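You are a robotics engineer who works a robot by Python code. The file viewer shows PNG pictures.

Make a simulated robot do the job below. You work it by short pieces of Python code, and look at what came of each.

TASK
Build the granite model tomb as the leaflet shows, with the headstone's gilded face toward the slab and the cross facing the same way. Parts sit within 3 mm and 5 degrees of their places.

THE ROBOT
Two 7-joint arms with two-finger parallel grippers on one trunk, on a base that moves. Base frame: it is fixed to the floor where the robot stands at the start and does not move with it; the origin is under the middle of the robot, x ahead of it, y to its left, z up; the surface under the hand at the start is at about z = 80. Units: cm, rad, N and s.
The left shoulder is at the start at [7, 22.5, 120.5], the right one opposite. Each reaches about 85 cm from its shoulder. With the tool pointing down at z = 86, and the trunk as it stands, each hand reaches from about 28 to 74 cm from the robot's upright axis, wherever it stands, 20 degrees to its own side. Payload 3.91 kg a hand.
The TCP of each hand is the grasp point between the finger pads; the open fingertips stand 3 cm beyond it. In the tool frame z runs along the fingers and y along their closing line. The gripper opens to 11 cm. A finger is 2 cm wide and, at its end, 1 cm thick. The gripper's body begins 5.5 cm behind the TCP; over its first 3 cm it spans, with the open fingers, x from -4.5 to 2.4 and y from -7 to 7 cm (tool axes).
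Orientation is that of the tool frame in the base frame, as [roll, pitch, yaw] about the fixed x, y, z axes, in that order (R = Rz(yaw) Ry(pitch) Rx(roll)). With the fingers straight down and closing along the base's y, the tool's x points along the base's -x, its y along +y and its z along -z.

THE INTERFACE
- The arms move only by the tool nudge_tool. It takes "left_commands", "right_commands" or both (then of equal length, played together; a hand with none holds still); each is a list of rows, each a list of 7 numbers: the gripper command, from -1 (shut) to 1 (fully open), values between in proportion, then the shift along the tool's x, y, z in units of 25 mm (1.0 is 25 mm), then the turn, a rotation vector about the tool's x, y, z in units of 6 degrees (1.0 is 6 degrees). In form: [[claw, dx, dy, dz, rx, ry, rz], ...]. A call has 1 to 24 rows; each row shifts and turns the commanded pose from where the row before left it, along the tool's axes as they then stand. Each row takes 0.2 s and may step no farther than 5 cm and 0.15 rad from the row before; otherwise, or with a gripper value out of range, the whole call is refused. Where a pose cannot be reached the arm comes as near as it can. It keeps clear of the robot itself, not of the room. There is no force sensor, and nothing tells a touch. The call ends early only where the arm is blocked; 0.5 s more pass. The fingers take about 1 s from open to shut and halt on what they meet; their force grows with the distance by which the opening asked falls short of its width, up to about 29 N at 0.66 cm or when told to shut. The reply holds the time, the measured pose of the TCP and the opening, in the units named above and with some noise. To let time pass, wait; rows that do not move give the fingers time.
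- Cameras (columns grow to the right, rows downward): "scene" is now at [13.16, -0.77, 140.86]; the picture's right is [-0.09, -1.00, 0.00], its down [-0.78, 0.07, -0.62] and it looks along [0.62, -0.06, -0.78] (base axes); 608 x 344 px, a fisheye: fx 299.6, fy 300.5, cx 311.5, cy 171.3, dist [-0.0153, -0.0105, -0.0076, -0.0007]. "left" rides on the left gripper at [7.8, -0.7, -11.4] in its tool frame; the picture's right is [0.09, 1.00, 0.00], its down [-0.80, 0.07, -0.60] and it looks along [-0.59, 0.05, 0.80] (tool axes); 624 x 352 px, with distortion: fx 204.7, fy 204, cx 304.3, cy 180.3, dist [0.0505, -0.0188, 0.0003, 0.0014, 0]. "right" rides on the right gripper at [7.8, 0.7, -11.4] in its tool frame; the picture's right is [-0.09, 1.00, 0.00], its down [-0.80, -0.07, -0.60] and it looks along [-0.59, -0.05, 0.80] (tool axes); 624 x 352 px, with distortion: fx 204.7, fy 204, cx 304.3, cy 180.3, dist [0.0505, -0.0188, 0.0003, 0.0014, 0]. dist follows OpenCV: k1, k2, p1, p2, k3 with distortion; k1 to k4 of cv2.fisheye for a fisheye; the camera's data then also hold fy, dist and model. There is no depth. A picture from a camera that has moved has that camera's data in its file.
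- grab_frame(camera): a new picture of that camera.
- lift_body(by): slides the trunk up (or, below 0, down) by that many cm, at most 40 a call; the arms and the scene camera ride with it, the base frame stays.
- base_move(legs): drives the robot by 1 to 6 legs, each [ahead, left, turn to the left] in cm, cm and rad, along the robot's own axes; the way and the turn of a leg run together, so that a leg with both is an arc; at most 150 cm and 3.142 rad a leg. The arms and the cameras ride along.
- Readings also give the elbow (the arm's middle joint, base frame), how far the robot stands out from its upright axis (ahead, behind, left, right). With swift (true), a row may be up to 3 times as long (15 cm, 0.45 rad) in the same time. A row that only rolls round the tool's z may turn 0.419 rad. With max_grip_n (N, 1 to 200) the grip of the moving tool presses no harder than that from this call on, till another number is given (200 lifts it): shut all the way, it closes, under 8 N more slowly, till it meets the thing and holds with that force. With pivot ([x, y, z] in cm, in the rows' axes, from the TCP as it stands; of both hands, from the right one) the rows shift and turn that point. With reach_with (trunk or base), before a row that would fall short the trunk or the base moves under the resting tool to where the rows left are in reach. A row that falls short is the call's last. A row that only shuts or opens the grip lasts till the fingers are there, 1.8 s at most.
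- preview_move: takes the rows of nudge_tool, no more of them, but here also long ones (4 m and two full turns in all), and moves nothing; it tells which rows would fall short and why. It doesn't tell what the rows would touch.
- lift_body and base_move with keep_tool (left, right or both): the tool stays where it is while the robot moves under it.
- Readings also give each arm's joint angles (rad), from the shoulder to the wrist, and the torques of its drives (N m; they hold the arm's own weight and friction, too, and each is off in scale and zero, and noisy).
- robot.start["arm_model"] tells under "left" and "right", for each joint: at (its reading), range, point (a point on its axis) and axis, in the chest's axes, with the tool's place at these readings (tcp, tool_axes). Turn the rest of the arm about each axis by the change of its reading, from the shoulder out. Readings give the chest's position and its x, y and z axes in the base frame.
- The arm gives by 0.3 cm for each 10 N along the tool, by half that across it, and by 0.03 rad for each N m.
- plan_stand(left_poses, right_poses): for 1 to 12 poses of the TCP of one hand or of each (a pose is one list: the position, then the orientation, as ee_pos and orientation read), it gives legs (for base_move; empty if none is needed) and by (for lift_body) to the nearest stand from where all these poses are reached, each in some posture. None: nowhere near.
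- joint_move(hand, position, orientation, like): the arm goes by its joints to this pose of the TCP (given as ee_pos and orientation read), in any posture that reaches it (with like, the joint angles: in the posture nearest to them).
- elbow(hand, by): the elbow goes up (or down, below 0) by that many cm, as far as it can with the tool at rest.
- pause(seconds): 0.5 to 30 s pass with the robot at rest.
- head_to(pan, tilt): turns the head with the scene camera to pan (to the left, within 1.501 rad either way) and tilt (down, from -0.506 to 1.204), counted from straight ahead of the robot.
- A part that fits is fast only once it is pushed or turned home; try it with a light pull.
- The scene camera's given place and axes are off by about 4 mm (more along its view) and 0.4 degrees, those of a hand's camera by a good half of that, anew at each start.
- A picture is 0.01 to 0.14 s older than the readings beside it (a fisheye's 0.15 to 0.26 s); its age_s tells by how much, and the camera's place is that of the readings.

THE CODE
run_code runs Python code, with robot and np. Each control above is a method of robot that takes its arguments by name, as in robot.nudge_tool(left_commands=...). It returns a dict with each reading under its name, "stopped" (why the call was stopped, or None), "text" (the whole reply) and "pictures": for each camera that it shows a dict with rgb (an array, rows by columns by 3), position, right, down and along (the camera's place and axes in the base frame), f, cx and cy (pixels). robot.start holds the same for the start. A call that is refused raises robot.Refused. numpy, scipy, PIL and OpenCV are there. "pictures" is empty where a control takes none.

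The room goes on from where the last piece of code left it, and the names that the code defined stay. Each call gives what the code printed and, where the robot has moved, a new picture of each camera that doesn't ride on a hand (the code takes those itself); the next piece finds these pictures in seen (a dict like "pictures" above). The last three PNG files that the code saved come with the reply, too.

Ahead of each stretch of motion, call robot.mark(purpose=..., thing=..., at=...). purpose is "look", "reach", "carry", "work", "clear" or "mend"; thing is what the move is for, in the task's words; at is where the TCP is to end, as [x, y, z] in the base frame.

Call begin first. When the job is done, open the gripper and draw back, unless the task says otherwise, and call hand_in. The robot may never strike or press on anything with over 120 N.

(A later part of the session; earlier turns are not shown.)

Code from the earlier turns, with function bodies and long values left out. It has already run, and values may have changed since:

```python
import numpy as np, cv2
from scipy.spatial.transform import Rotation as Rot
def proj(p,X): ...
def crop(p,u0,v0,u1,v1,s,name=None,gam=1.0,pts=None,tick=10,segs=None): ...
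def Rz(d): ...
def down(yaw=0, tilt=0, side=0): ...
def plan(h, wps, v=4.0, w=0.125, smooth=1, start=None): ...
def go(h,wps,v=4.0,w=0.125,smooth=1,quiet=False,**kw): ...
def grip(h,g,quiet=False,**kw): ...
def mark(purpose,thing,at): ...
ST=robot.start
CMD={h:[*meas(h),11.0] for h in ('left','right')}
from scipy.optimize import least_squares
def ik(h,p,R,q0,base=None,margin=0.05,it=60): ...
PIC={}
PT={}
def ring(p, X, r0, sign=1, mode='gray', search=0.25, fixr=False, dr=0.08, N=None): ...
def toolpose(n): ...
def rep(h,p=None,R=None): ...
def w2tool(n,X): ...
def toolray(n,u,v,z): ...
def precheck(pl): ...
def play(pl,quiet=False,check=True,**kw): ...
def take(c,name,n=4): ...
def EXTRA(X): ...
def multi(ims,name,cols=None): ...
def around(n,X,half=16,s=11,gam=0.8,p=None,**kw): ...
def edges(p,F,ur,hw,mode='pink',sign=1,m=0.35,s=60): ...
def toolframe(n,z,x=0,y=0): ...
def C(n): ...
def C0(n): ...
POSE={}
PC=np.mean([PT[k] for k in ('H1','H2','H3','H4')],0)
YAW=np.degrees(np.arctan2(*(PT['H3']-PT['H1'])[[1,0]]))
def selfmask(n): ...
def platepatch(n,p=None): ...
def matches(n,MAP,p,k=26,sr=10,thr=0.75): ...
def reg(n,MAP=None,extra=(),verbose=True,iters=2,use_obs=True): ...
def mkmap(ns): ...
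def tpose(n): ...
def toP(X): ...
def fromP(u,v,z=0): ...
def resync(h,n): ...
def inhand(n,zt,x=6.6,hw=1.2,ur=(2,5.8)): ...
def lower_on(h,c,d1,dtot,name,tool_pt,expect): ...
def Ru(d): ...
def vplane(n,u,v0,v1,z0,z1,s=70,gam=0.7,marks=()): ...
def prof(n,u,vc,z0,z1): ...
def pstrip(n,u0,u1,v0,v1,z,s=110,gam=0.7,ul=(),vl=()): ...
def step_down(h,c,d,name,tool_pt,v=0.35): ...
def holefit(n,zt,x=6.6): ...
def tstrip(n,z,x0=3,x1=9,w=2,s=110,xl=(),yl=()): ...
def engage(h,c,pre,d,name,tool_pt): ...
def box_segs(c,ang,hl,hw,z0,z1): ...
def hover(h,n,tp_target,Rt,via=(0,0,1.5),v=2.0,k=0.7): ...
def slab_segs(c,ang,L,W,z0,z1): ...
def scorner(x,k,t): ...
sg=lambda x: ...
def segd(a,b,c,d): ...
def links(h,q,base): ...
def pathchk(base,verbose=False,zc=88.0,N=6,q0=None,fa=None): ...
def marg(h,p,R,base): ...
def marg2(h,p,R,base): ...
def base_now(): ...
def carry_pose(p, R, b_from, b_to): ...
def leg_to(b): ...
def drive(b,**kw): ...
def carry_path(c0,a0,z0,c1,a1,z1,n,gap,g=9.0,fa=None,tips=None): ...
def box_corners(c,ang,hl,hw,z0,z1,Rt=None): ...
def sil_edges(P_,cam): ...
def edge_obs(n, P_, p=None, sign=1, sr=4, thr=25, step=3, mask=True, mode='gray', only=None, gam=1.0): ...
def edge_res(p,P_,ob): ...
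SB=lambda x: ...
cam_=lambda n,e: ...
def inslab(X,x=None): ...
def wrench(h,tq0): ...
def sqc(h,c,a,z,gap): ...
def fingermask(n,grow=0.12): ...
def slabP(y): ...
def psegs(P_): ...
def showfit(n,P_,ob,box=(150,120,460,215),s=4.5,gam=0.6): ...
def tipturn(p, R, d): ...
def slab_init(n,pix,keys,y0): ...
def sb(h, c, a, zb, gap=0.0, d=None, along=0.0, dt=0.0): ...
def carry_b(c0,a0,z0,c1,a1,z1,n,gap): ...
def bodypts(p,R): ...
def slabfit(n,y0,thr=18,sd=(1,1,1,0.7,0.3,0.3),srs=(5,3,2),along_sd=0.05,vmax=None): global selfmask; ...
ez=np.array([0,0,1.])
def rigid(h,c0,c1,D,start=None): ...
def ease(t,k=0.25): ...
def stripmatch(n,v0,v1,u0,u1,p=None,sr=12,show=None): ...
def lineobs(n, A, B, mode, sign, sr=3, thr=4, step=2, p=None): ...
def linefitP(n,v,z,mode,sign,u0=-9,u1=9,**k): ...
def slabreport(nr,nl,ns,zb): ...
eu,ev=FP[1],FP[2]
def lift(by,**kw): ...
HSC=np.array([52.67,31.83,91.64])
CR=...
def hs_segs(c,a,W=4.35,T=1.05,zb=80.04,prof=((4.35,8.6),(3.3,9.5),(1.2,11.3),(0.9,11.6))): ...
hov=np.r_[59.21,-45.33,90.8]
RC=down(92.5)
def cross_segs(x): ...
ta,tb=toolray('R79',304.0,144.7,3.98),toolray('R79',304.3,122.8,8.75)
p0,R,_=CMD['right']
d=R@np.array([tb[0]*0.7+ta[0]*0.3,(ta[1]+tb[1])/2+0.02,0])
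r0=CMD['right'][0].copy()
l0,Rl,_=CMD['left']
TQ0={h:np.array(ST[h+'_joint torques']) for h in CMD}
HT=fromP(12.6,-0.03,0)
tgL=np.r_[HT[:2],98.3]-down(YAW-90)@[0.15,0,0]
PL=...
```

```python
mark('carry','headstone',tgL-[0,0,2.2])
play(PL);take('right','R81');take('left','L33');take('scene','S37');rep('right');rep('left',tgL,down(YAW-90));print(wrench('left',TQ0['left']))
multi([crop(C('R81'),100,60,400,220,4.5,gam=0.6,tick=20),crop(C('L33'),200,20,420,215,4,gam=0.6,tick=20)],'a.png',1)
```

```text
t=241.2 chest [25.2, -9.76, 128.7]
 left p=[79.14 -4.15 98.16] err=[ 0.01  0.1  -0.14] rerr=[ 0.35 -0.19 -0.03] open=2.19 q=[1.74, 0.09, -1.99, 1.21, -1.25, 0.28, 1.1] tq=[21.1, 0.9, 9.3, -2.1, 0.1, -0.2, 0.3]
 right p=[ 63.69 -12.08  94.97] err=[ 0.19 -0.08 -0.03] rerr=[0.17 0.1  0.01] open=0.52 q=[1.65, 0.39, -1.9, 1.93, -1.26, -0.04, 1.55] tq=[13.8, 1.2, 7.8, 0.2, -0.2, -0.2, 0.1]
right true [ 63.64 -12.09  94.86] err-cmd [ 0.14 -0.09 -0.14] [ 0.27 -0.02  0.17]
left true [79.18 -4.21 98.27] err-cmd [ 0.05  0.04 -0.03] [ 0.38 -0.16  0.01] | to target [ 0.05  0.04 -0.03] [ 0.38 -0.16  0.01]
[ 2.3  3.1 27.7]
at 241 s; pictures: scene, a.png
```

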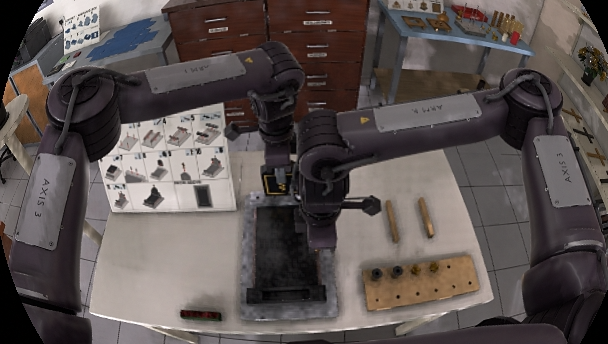

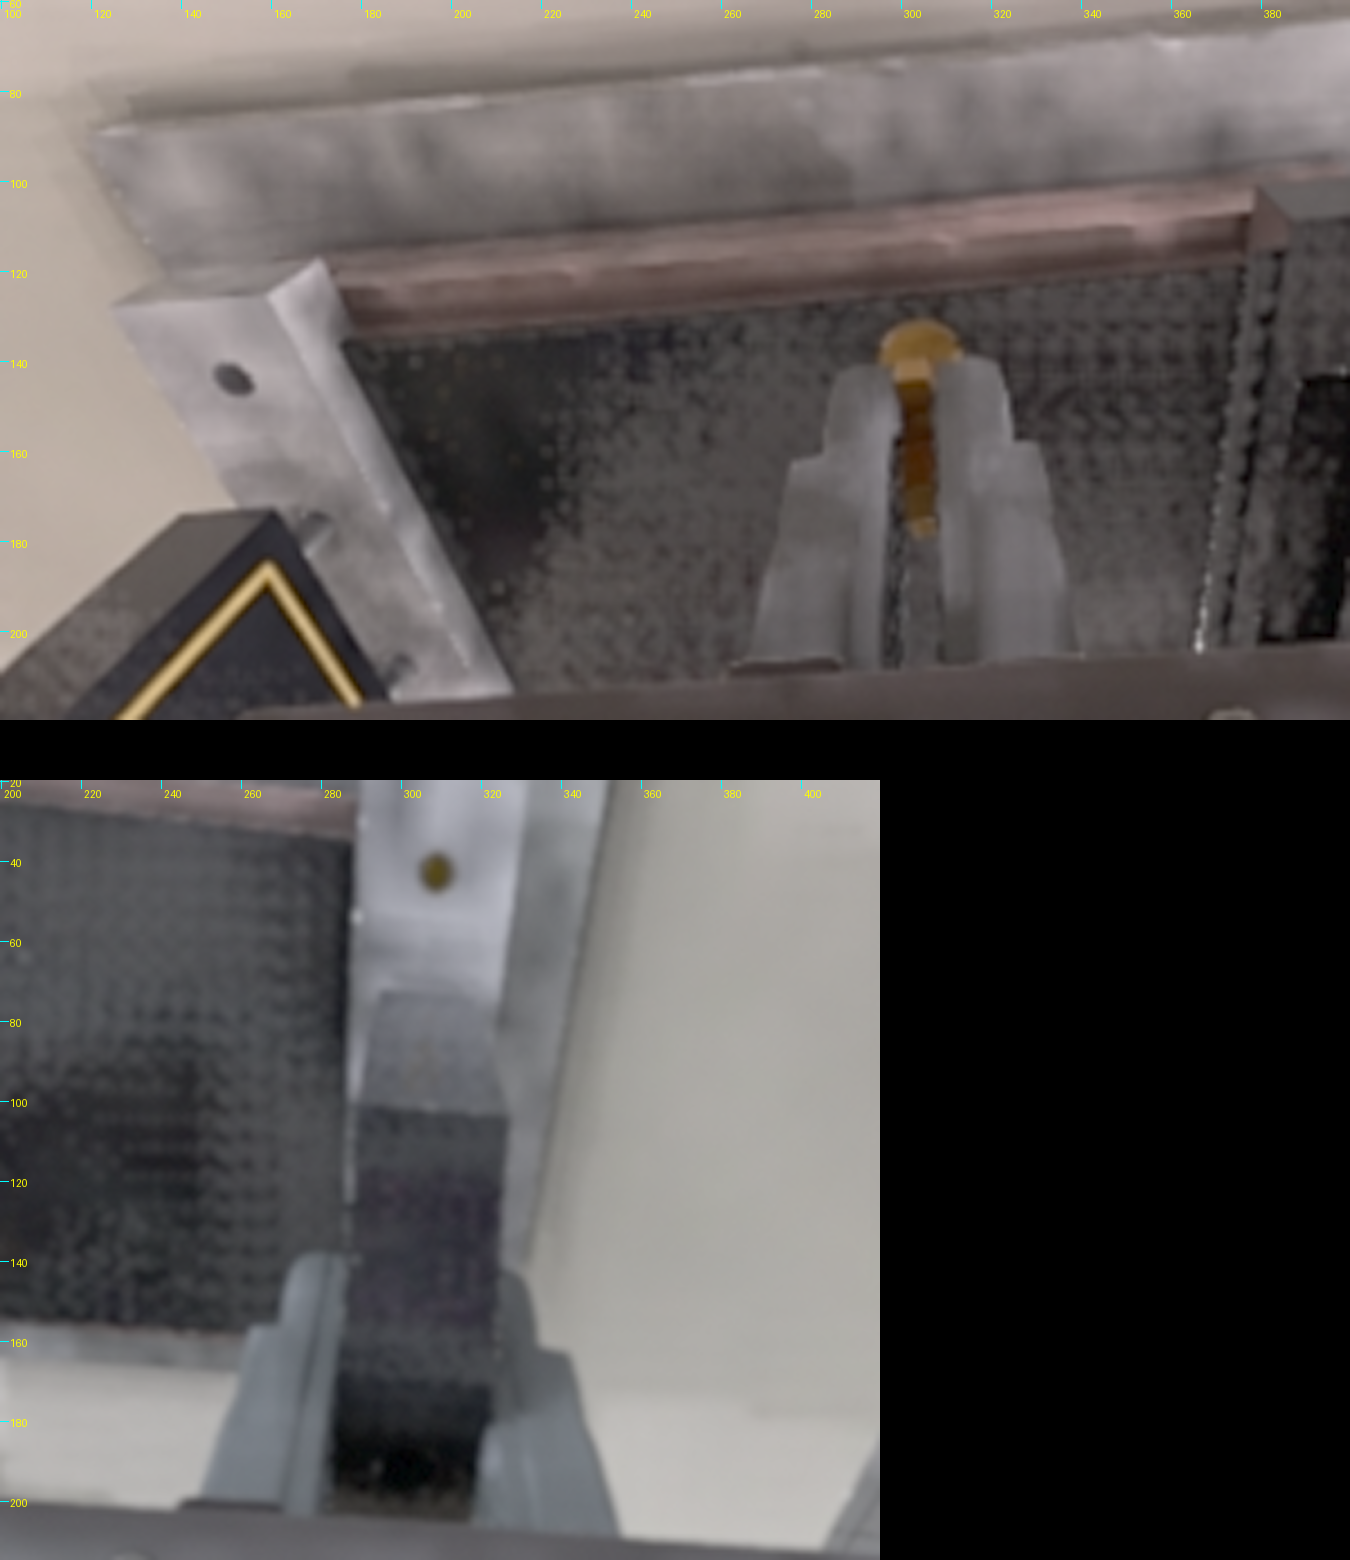

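```python
PLB=box_segs(fromP(12.6,0),YAW,1.8,8.5,PC[2]+2.8,PC[2]+5.0)
crop(C('R81'),115,110,220,222,13,'a.png',gam=0.7,tick=5)
multi([crop(C('L33'),280,5,345,110,11,gam=0.9,tick=5),crop(C('L32'),280,5,345,110,11,gam=0.9,tick=5)],'b.png')
```

```text
at 241 s; pictures: a.png, b.png
```

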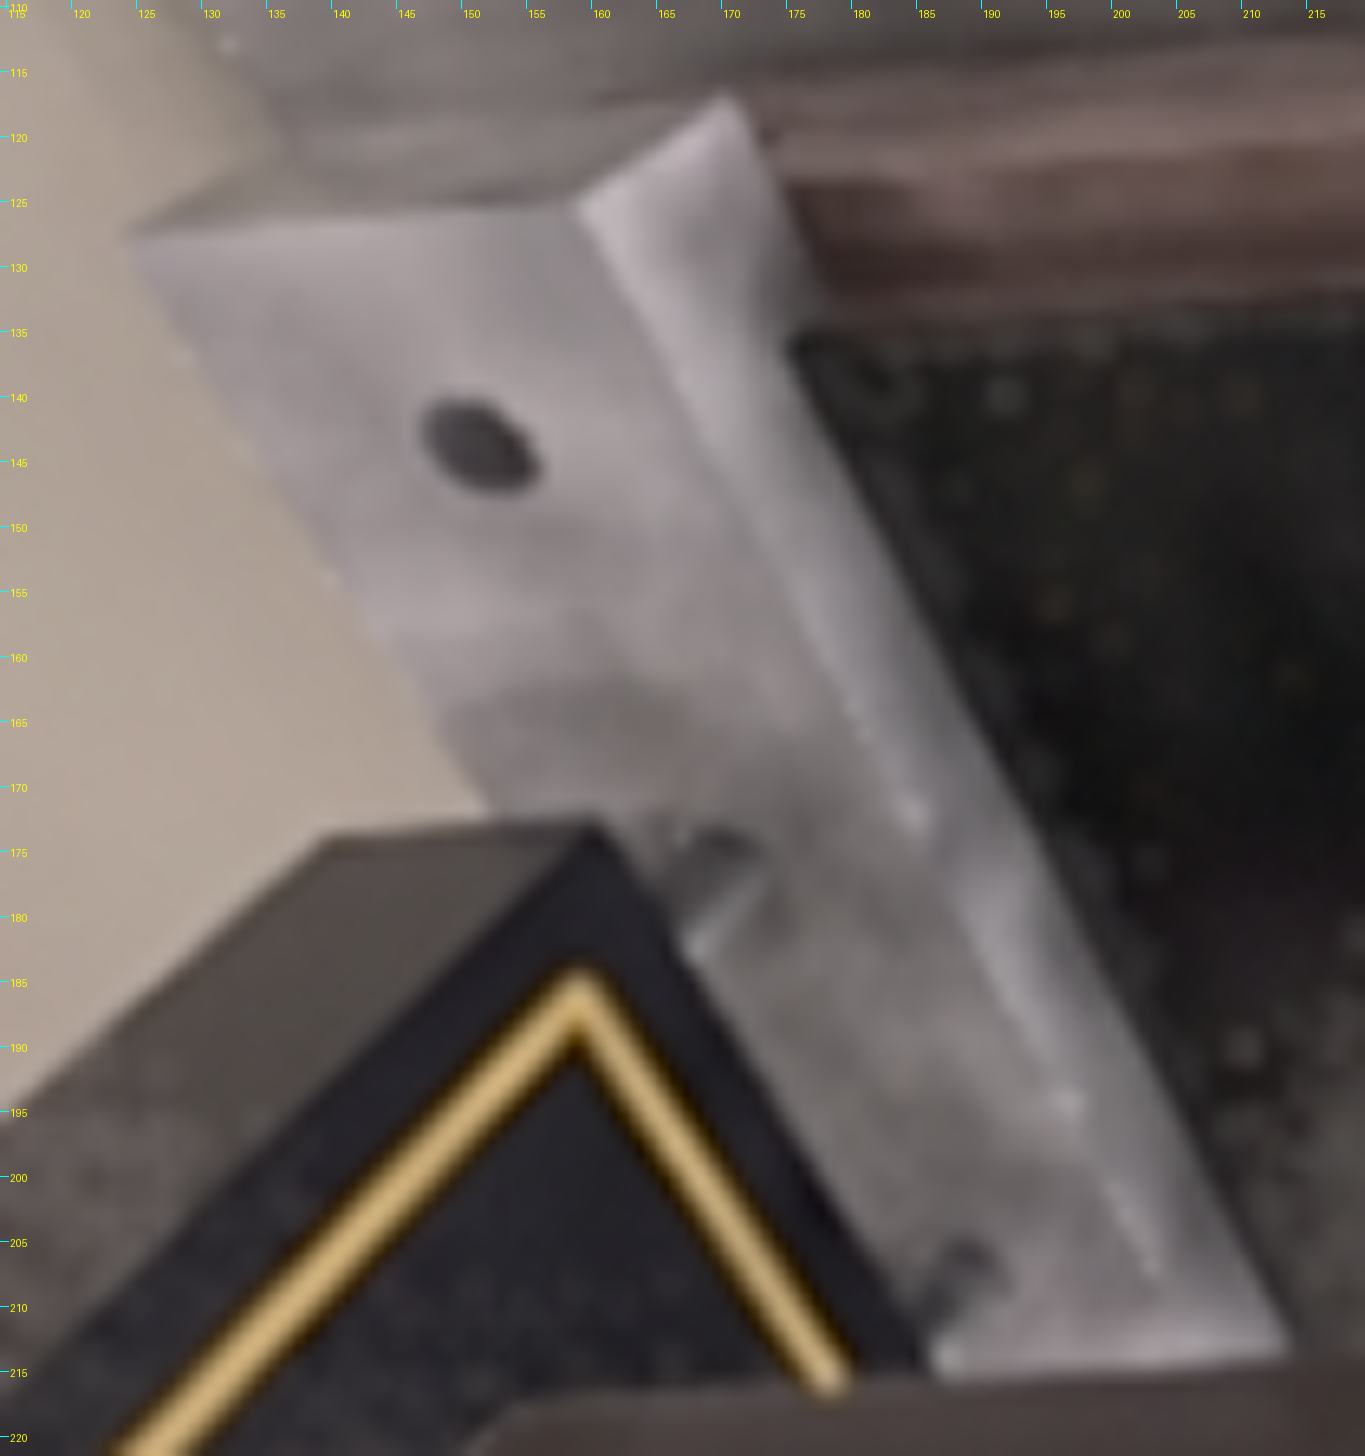

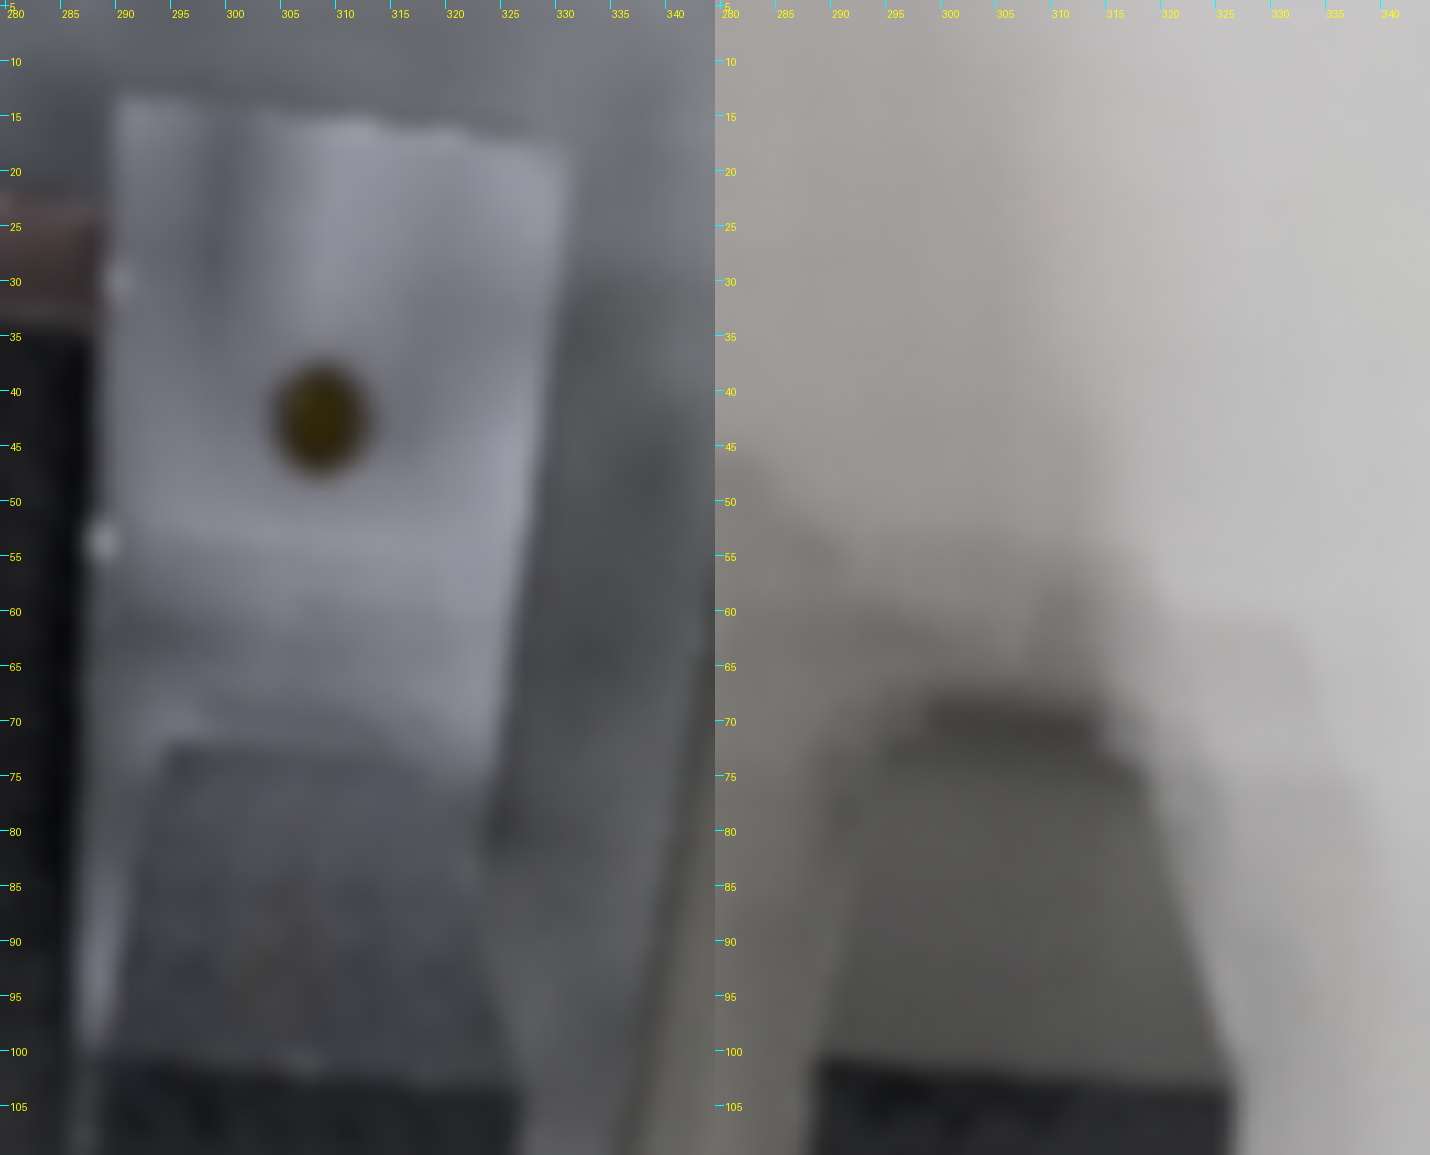

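```python
def hpt(pose,dims,k):
    # pose: x,y,zb,ang of the gilded normal,rx,ry ; k=(side,face,level)
    W,T,Hs,Ht=dims;R=Rot.from_rotvec([pose[4],pose[5],0],degrees=True).as_matrix()@Rz(pose[3])
    return pose[:3]+R@np.array([k[1]*T,k[0]*W,[0,Hs,Ht][k[2]] if isinstance(k[2],int) else k[2]])
# side +1 is 90 deg to the left of the gilded normal: on the plinth that is -v
HO=[('L30','A',(0,0,2),(301.06,141.6),.2),('L30','A',(-1,1,1),(292.8,76.8),.5),('L30','A',(-1,-1,1),(318.7,79.0),.5),('L30','A',(1,1,1),(288.2,167.8),.7),('L30','A',(1,-1,1),(308.8,169.8),.7),
 ('L31','A',(0,0,2),(300,192.6),.4),('L31','A',(-1,1,1),(288.0,100.3),.4),('L31','A',(-1,-1,1),(326.7,103.5),.4),('L31','A',(-1,-1,0),(318.0,74.1),.7),
 ('L29','A',(0,0,2),(241.3,83.8),.3),('L29','A',(-1,-1,1),(277.5,116),.7),('L29','A',(1,-1,1),(199.5,50.7),.7),('L29','A',(1,1,1),(210,29.3),.7),('L29','A',(-1,1,0),(293,83),.9),
 ('L17','A',(0,0,2),(22.7,35.3),.5),('L17','A',(-1,-1,1),(129.3,95.7),.7),('L17','A',(-1,1,0),(193,54),.8),
 ('R57','A',(-1,1,0),(497.6,145.7),.6),('R57','A',(-1,-1,0),(511.8,133.2),.6),
 ('R81','B',(1,1,0),(160.7,172.2),.3),('R81','B',(1,-1,0),(139.8,173.8),.3),
 ('L33','B',(-1,1,0),(294.4,71.6),.4),('L33','B',(-1,-1,0),(318.5,74.1),.6),('L33','B',(-1,1,1),(288.7,100.3),.4),('L33','B',(-1,-1,1),(327.3,103.5),.4),('L33','B',(0,0,2),(300.7,192.6),.5)]
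HL=[('R81','B',(1,1,0),(-1,1,0),(186.5,213.8),.3),('R81','B',(1,-1,0),(1,-1,1),(114.5,196.1),.3),('R81','B',(1,1,0),(1,1,1),(119.2,212.6),.5)]
PO=[('R81',(12.6,-6.6,5),(151.5,143.9),.15),('R81',(10.8,-8.5,5),(158.9,125.3),.6),('R81',(14.4,-8.5,5),(123.9,127.8),.7),('R81',(10.8,-8.5,2.8),(170.5,116.3),.6),('R81',(12.6,-2.5,5),(170.3,176.6),.7),('R81',(12.6,2.5,5),(189.3,207.8),.7),
    ('L33',(12.6,6.6,5),(308.7,42.8),.15),('L33',(10.8,8.5,5),(289.9,13.0),.6),('L33',(14.4,8.5,5),(331.6,18.0),.6)]
PLN=[('R81',(10.83,-8.5,4.97),(10.83,8.5,4.97),uv,.4) for uv in ((184.7,171.8),(196.7,194.3),(203.0,206.3))]+[('L33',(14.4,-8.5,5),(14.4,8.5,5),(324.4,74.5),.4)]
def lres(p,A,B,uv):
    q=proj(p,np.linspace(A,B,40));i=np.clip(np.linalg.norm(q-uv,axis=1).argmin(),1,38);t=q[i+1]-q[i-1];t/=np.linalg.norm(t);return (np.array(uv)-q[i])@[-t[1],t[0]]
ns=['L30','L31','L29','L17','R57','R81','L33'];sdp=np.r_[[0.002]*3,[0.1]*3]
tA,RA=toolpose('L32');tB,RB=toolpose('L33')
def f(x,det=False):
    dims,A,B=x[:4],np.r_[x[4:6],80.04,x[6],0,0],x[7:13];E=x[13:].reshape(-1,6);cm={n:cam_(n,E[i]) for i,n in enumerate(ns)};P_={'A':A,'B':B};r=[]
    r+=[(proj(cm[n],hpt(P_[w],dims,k))-uv)/s for n,w,k,uv,s in HO]
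    r+=[[lres(cm[n],hpt(P_[w],dims,a),hpt(P_[w],dims,b),uv)/s] for n,w,a,b,uv,s in HL]
    r+=[(proj(cm[n],fromP(*k))-uv)/s for n,k,uv,s in PO]+[[lres(cm[n],fromP(*a),fromP(*b),uv)/s] for n,a,b,uv,s in PLN]
    if det: return r
    D=RB@RA.T;tilt=np.degrees(np.cross(ez,D@ez))[:2]
    r+=[(E/sdp).ravel(),[(dims[1]-1.1)/0.02],(B[4:6]-tilt)/0.2,[(B[3]-(YAW+180+0.0))/0.5]]
    return np.concatenate(r)
x0=np.r_[4.5,1.1,8.7,11.6,HSC[:2],28.5,HT[:2],88.85,YAW+180,0,0,np.zeros(6*len(ns))]
o=least_squares(f,x0,loss='soft_l1',f_scale=2,x_scale='jac');x=o.x;sig=np.sqrt(np.diag(np.linalg.inv(o.jac.T@o.jac)))
print('dims',x[:4].round(2),sig[:4].round(2),'A',x[4:7].round(2),'B',toP(x[7:10]),round(x[10]-180-YAW,2),x[11:13].round(2),sig[7:13].round(2))
print([np.round(r,1).tolist() for r in f(x,True)])
for i,n in enumerate(ns): print(n,np.degrees(x[13+6*i:16+6*i]).round(2),x[16+6*i:19+6*i].round(2))
HDIM=x[:4];HB=x[7:13];HE=dict(zip(ns,x[13:].reshape(-1,6)))
```

```text
dims [ 4.46  1.08  8.93 11.5 ] [0.02 0.01 0.08 0.06] A [52.71 31.77 28.32] B [12.59  0.02  7.18] 0.08 [ 0.48 -0.25] [0.03 0.02 0.05 0.24 0.15 0.15]
[[0.2, -0.1], [-0.3, 0.0], [-0.0, 0.6], [0.1, 0.0], [-1.2, -0.8], [0.8, 0.3], [-0.2, -0.6], [-0.6, 0.1], [0.5, 0.3], [0.1, -0.2], [-0.2, 0.7], [-0.3, 0.4], [0.2, -0.3], [0.6, 0.1], [0.4, 0.1], [-1.3, -0.0], [-0.1, -0.4], [-0.1, -0.0], [-0.3, -0.2], [0.6, 0.0], [-0.0, -0.1], [0.6, 0.4], [0.0, -0.1], [-0.6, -0.6], [-0.5, -0.1], [0.9, 0.5], [-0.5], [-1.0], [0.8], [0.3, 0.3], [0.4, -0.7], [-1.6, -0.3], [0.8, 1.0], [0.8, -0.6], [0.0, -0.6], [-0.0, -0.2], [0.3, 0.7], [0.0, 0.1], [-0.5], [-0.4], [-0.2], [0.6]]
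L30 [-0.   -0.05 -0.01] [-0.09  0.01  0.07]
L31 [ 0.01  0.02 -0.02] [ 0.04 -0.05 -0.06]
L29 [-0.02  0.01  0.  ] [ 0.    0.04 -0.01]
L17 [ 0.02 -0.05 -0.01] [-0.11 -0.03 -0.02]
R57 [ 0.01 -0.06 -0.02] [-0.05 -0.02  0.04]
R81 [-0.07  0.01  0.04] [0.05 0.07 0.05]
L33 [-0.02 -0.02 -0.04] [-0.12 -0.04 -0.02]
at 241 s; pictures: none, as the robot has not moved
```

```python
TQ0={h:np.array(ST[h+'_joint torques']) for h in CMD}
go('left',[(CMD['left'][0]+[0,0,-1.35],None,None,0.35)],smooth=0.5)
take('right','R82');take('left','L34');rep('left');print(wrench('left',TQ0['left']))
B2=HB.copy();B2[2]-=1.35
def hs_box(B): 
    P_=np.array([hpt(B,HDIM,(a,b,z)) for z in (0,1) for a,b in ((1,1),(1,-1),(-1,-1),(-1,1))]);return psegs(P_)
POSE['R82']=HE['R81']
multi([crop(C('R82'),115,110,220,222,7,gam=0.7,tick=5,segs=hs_box(B2),pts=[fromP(12.6,-6.6,5)]),crop(C('L34'),280,5,345,115,7,gam=0.8,tick=5)],'a.png')
```

```text
t=242.7 chest [25.21, -9.77, 128.7]
 left p=[79.21 -4.09 96.84] err=[ 0.08  0.16 -0.11] rerr=[ 0.35 -0.19 -0.03] open=2.19 q=[1.71, 0.08, -2.0, 1.2, -1.23, 0.26, 1.1] tq=[20.9, 0.6, 9.2, -1.4, 0.0, -0.2, 0.4]
left true [79.26 -4.3  97.03] err-cmd [ 0.12 -0.05  0.08] [ 0.35 -0.17 -0.02]
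[-0.1 -0.  -0.7]
at 243 s; pictures: scene, a.png
```

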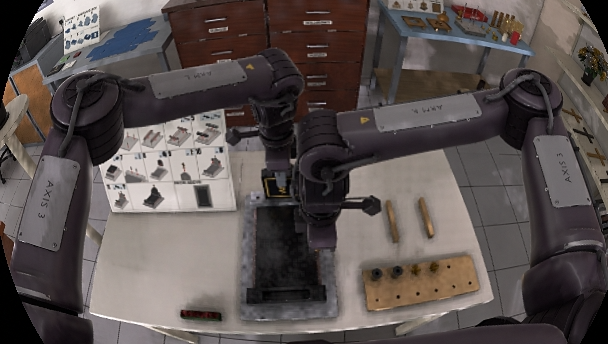

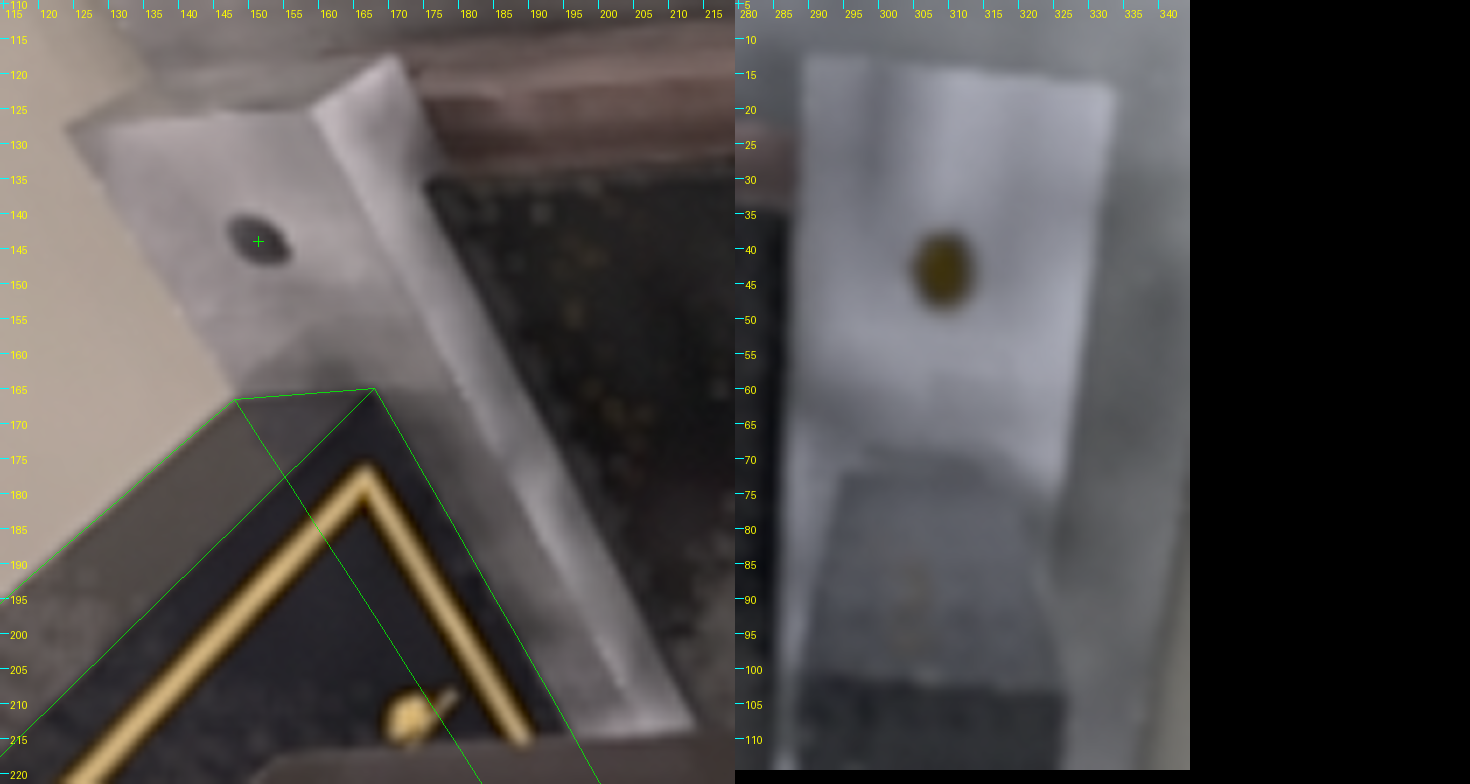

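```python
go('left',[(CMD['left'][0]+[0,0,-1.08],None,None,0.35)],smooth=0.5)
take('right','R83');take('left','L35');rep('left');print(wrench('left',TQ0['left']))
B2=HB.copy();B2[2]=PC[2]+5.0;POSE['R83']=HE['R81']
multi([crop(C('R83'),115,110,220,222,7,gam=0.7,tick=5,segs=hs_box(B2),pts=[fromP(12.6,-6.6,5)]),crop(C('L35'),280,5,345,115,7,gam=0.8,tick=5)],'a.png')
```

```text
t=244.1 chest [25.06, -9.76, 128.79]
 left p=[79.19 -4.23 96.07] err=[0.06 0.02 0.2 ] rerr=[ 0.23 -0.08 -0.08] open=2.19 q=[1.69, 0.08, -2.0, 1.18, -1.22, 0.26, 1.09] tq=[18.7, 1.1, 8.5, -1.1, 0.4, -0.4, 0.3]
left true [79.19 -4.39 96.29] err-cmd [ 0.06 -0.14  0.42] [-0.02 -0.03 -0.17]
[ 1.3 -0.7 -6. ]
at 244 s; pictures: scene, a.png
```

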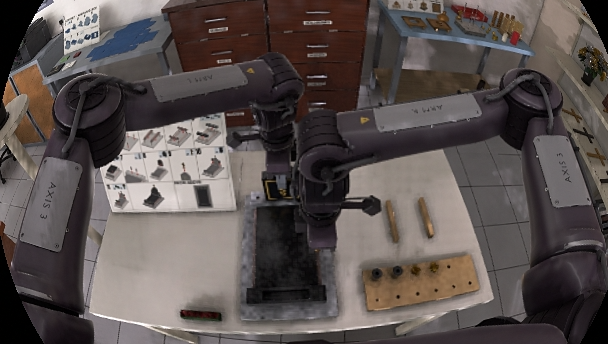

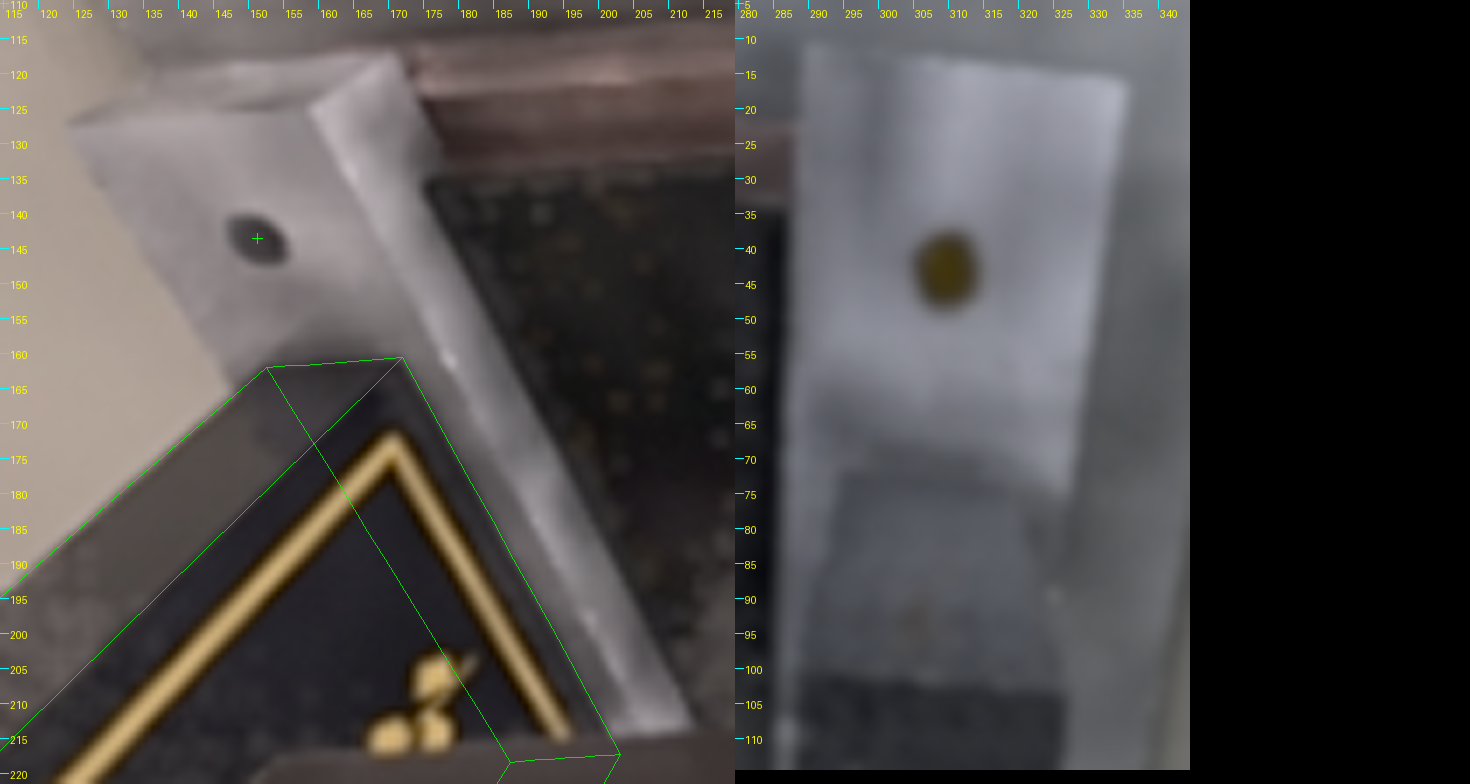

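```python
V1,V2=PT['V1'].copy(),PT['V2'].copy()
def cyl_segs(c,r0,r1,z0,z1,n=16):
    th=np.linspace(0,2*np.pi,n+1);S=[]
    for r,z in ((r0,z0),(r1,z1)):
        P_=[np.array([c[0]+r*np.cos(t),c[1]+r*np.sin(t),z]) for t in th];S+=list(zip(P_[:-1],P_[1:]))
    return S
lab=[]
for n in PIC:
    if n[0]=='R' and n not in('R0','R1') and not n.endswith('r'):
        X=V1-[0,0,1.7];uv=proj(C(n),X);dv=C(n)['position']-X;d=np.linalg.norm(dv)
        if 15<uv[0]<610 and 10<uv[1]<340 and d<36 and fingermask(n)[int(uv[1]),int(uv[0])]: lab.append((round(np.degrees(np.arcsin(dv[2]/d))),n,round(d)))
lab.sort();print(lab)
sel=[l[1] for l in lab[:4]]
ims=[around(n,V1-[0,0,1.7],half=36,s=5.3,gam=0.55) for n in sel]+[around(n,V1-[0,0,1.7],half=36,s=5.3,gam=0.55,segs=cyl_segs(V1,0.9,1.15,81.65,85.1)) for n in sel]
multi(ims,'a.png',4)
crop(C('L17'),495,100,624,250,7,'b.png',gam=1.0)
```

```text
[(41, 'R29', 28), (44, 'R65', 25), (48, 'R60', 16), (49, 'R16', 27), (49, 'R59', 17), (51, 'R5', 19), (55, 'R58', 26), (72, 'R2', 30), (76, 'R70', 22)]
at 244 s; pictures: a.png, b.png
```

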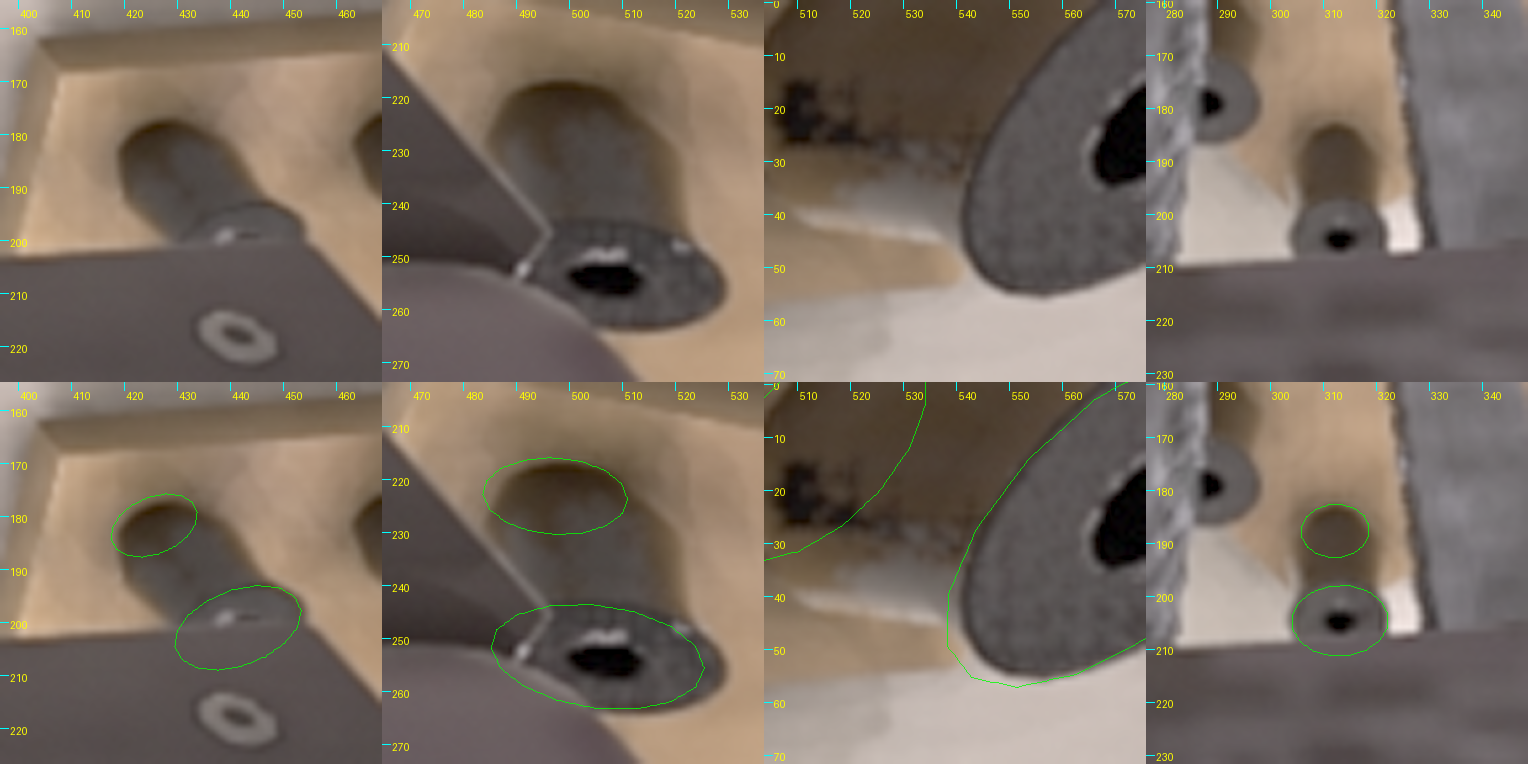

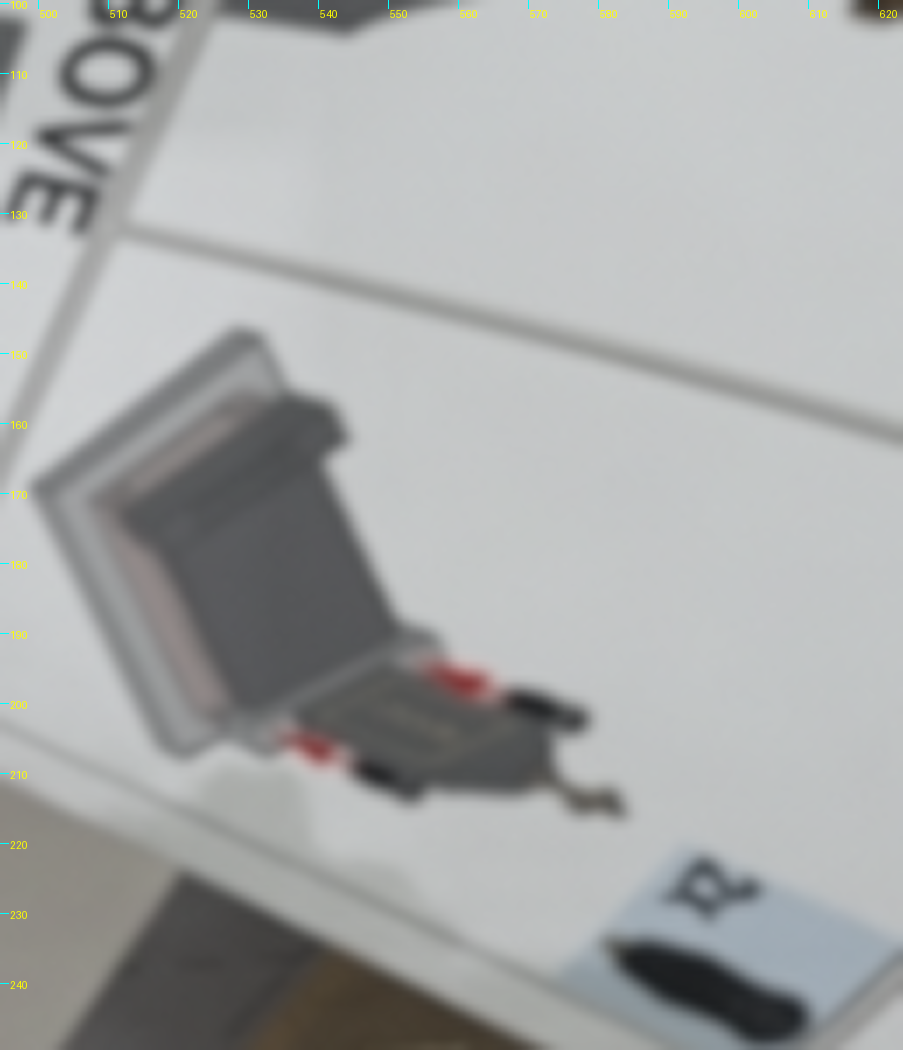

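```python
def armgap(PL,verbose=False):
    Q={h:np.array(ST[h+'_joint angles']) for h in CMD};n=max(map(len,PL.values()));out=[]
    for i in range(n):
        Lk={};ps={}
        for h in CMD:
            p,R,g=PL[h][min(i,len(PL[h])-1)] if h in PL else CMD[h];Q[h]=ik(h,p,R,Q[h],None,0.03)[0];Lk[h]=links(h,Q[h],None);ps[h]=bodypts(p,R)
        d=min(segd(Lk['left'][a],Lk['left'][a+1],Lk['right'][b],Lk['right'][b+1]) for a in range(3) for b in range(3))
        out.append((round(float(d)),round(float(np.linalg.norm(ps['left'][:,None]-ps['right'][None],axis=2).min()))))
    return out
RVL=down(YAW-90,15);RVR=down(YAW+90,15)
def vgrasp(V,R,up=0): return np.r_[V[:2],81.65+2.3+up]-R@[0,0,1.5]
l0=CMD['left'][0].copy();r0=CMD['right'][0].copy();HTOP=fromP(12.6,0.0,16.5);tgR=np.r_[HTOP[:2],106.0]
hv=vgrasp(V1,RVL,3.9)
PL={'left':plan('left',[(l0+2.5*ev+3.0*ez,None,4.5,2.0),(l0+7*ev+4.5*ez-1*eu,None,4.5,3.5),([65,9,97.5],down(YAW-90,6),4.2,4.0),([58,-3,95.5],RVL,3.8,3.5),(hv+[0,2,2.0],RVL,3.8,4.0),(hv,RVL,3.8,1.3)],start=(l0,CMD['left'][1],4.5)),
    'right':plan('right',[(r0+[3,-5,8],None,None,2.0),(tgR+[-2,-5,1.5],None,None,2.5),(tgR,down(YAW+90),None,1.3)])}
print({h:len(PL[h]) for h in PL},precheck(PL));print(armgap(PL))
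```

```text
{'left': 21, 'right': 17} None
[(17, 5), (18, 6), (19, 8), (21, 10), (22, 11), (23, 13), (23, 14), (24, 14), (23, 13), (22, 12), (21, 11), (22, 10), (21, 10), (20, 11), (21, 12), (20, 14), (20, 16), (20, 18), (20, 19), (20, 20), (20, 20)]
at 244 s; pictures: scene
```

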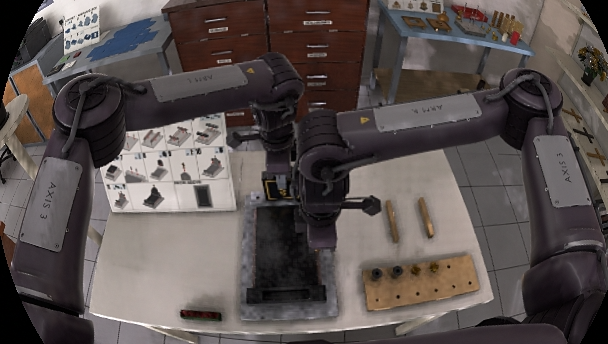

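```python
mark('clear','headstone',l0+7*ev+4.5*ez)
grip('left',4.5,quiet=True);take('right','R84')
mark('carry','cross',tgR-[0,0,2.5])
play(PL);take('right','R85');take('left','L36');take('scene','S38');rep('right',tgR,down(YAW+90));rep('left',hv,RVL)
multi([crop(C('R85'),265,85,345,185,8,gam=0.6,tick=5,pts=[HTOP]),crop(C('L36'),265,85,345,185,8,gam=0.6,tick=5,pts=[V1,V1-[0,0,3.45]])],'a.png')
crop(C('R85'),150,0,460,220,4,'b.png',gam=0.6,tick=20,pts=[fromP(12.6,-6.6,5)],segs=hs_box(B2))
```

```text
t=249.7 chest [25.11, -9.82, 128.7]
 left p=[ 58.42 -24.86  89.32] err=[-0.11  0.07  0.02] rerr=[0.27 0.15 0.16] open=3.81 q=[1.44, -0.15, -1.92, 1.54, -0.98, -0.14, 1.63] tq=[12.9, -0.6, 9.3, 2.0, 0.7, -0.3, 0.4]
 right p=[ 79.24  -4.14 105.82] err=[ 0.12 -0.07 -0.18] rerr=[ 0.17 -0.03  0.01] open=0.52 q=[1.95, -0.03, -2.08, 1.19, -1.22, 0.53, 1.25] tq=[17.3, 3.8, 6.0, -3.9, -0.2, -0.1, 0.1]
right true [ 79.02  -4.02 105.84] err-cmd [-0.1   0.05 -0.16] [ 0.24 -0.    0.12] | to target [-0.1   0.05 -0.16] [ 0.24 -0.    0.12]
left true [ 58.51 -24.95  89.33] err-cmd [-0.01 -0.02  0.03] [0.18 0.13 0.  ] | to target [-0.01 -0.02  0.03] [0.18 0.13 0.  ]
at 250 s; pictures: scene, a.png, b.png
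```

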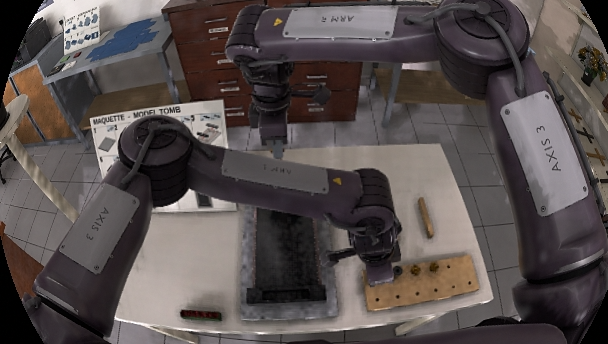

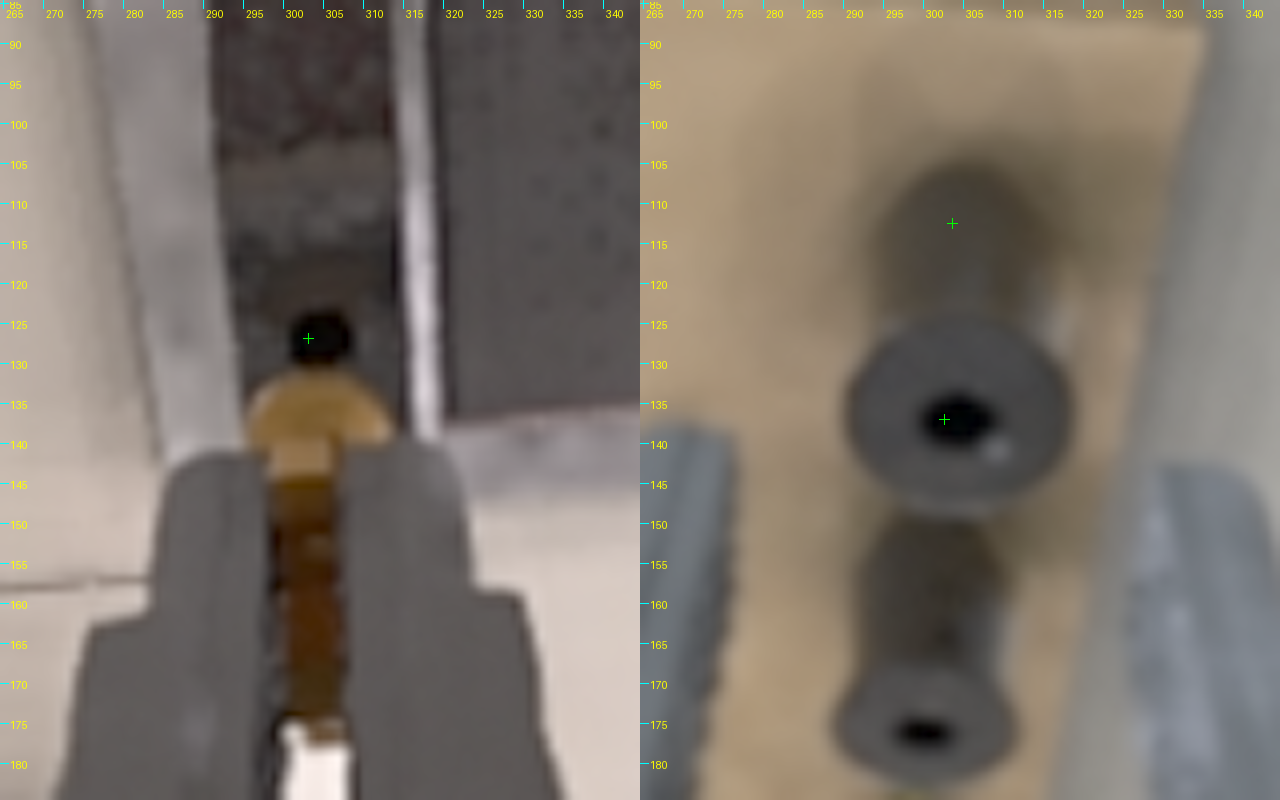

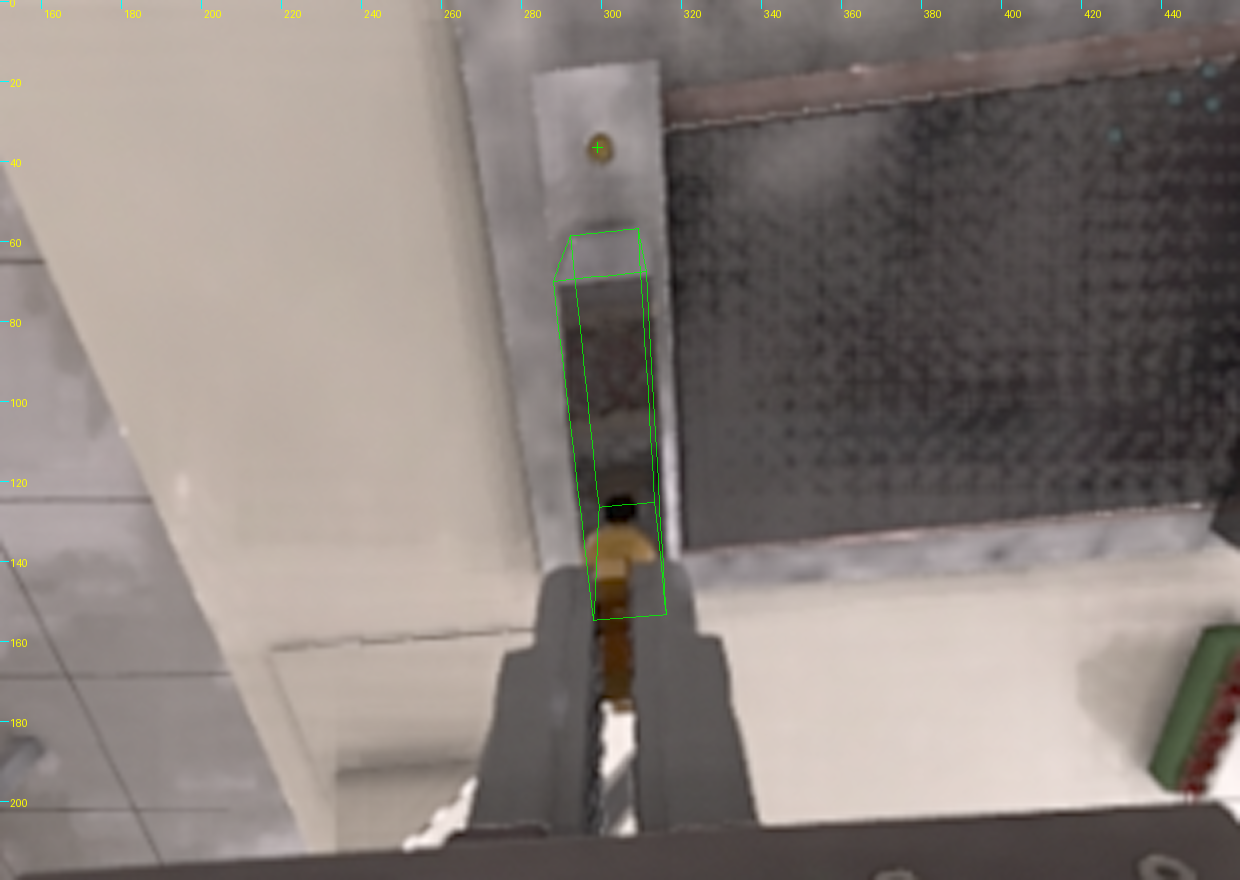

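```python
print('rim R79',toolray('R79',304.3,114.3,8.93).round(2),'rim R80',toolray('R80',304.0,130.8,5.35).round(2),'rim R85',toolray('R85',304.2,130.6,5.35).round(2))
o=ring(C('R85'),HTOP,0.42,search=0.3);print(o,w2tool('R85',o[1]).round(2),toolray('R85',304.7,126.8,7.66).round(2))
t,R=toolpose('R85');print('vertical in tool',(R.T@[0,0,-1]).round(4), 'at pickup',(toolpose('R80')[1].T@[0,0,-1]).round(4))
multi([crop(C('R85'),290,116,320,146,22,gam=0.6,tick=2),crop(C('R80'),290,116,320,146,22,gam=0.6,tick=2)],'a.png')
```

```text
rim R79 [0.86 0.08 8.93] rim R80 [0.65 0.04 5.35] rim R85 [0.67 0.06 5.35]
(array([304.70859223, 127.19972417]), array([78.97655123, -4.02908799, 98.16997314]), np.float64(0.41147526082519537), np.float64(3.4411423206329346)) [0.04 0.05 7.67] [0.08 0.05 7.66]
vertical in tool [4.2e-03 2.0e-04 1.0e+00] at pickup [-0.0016 -0.0027  1.    ]
at 250 s; pictures: a.png
```

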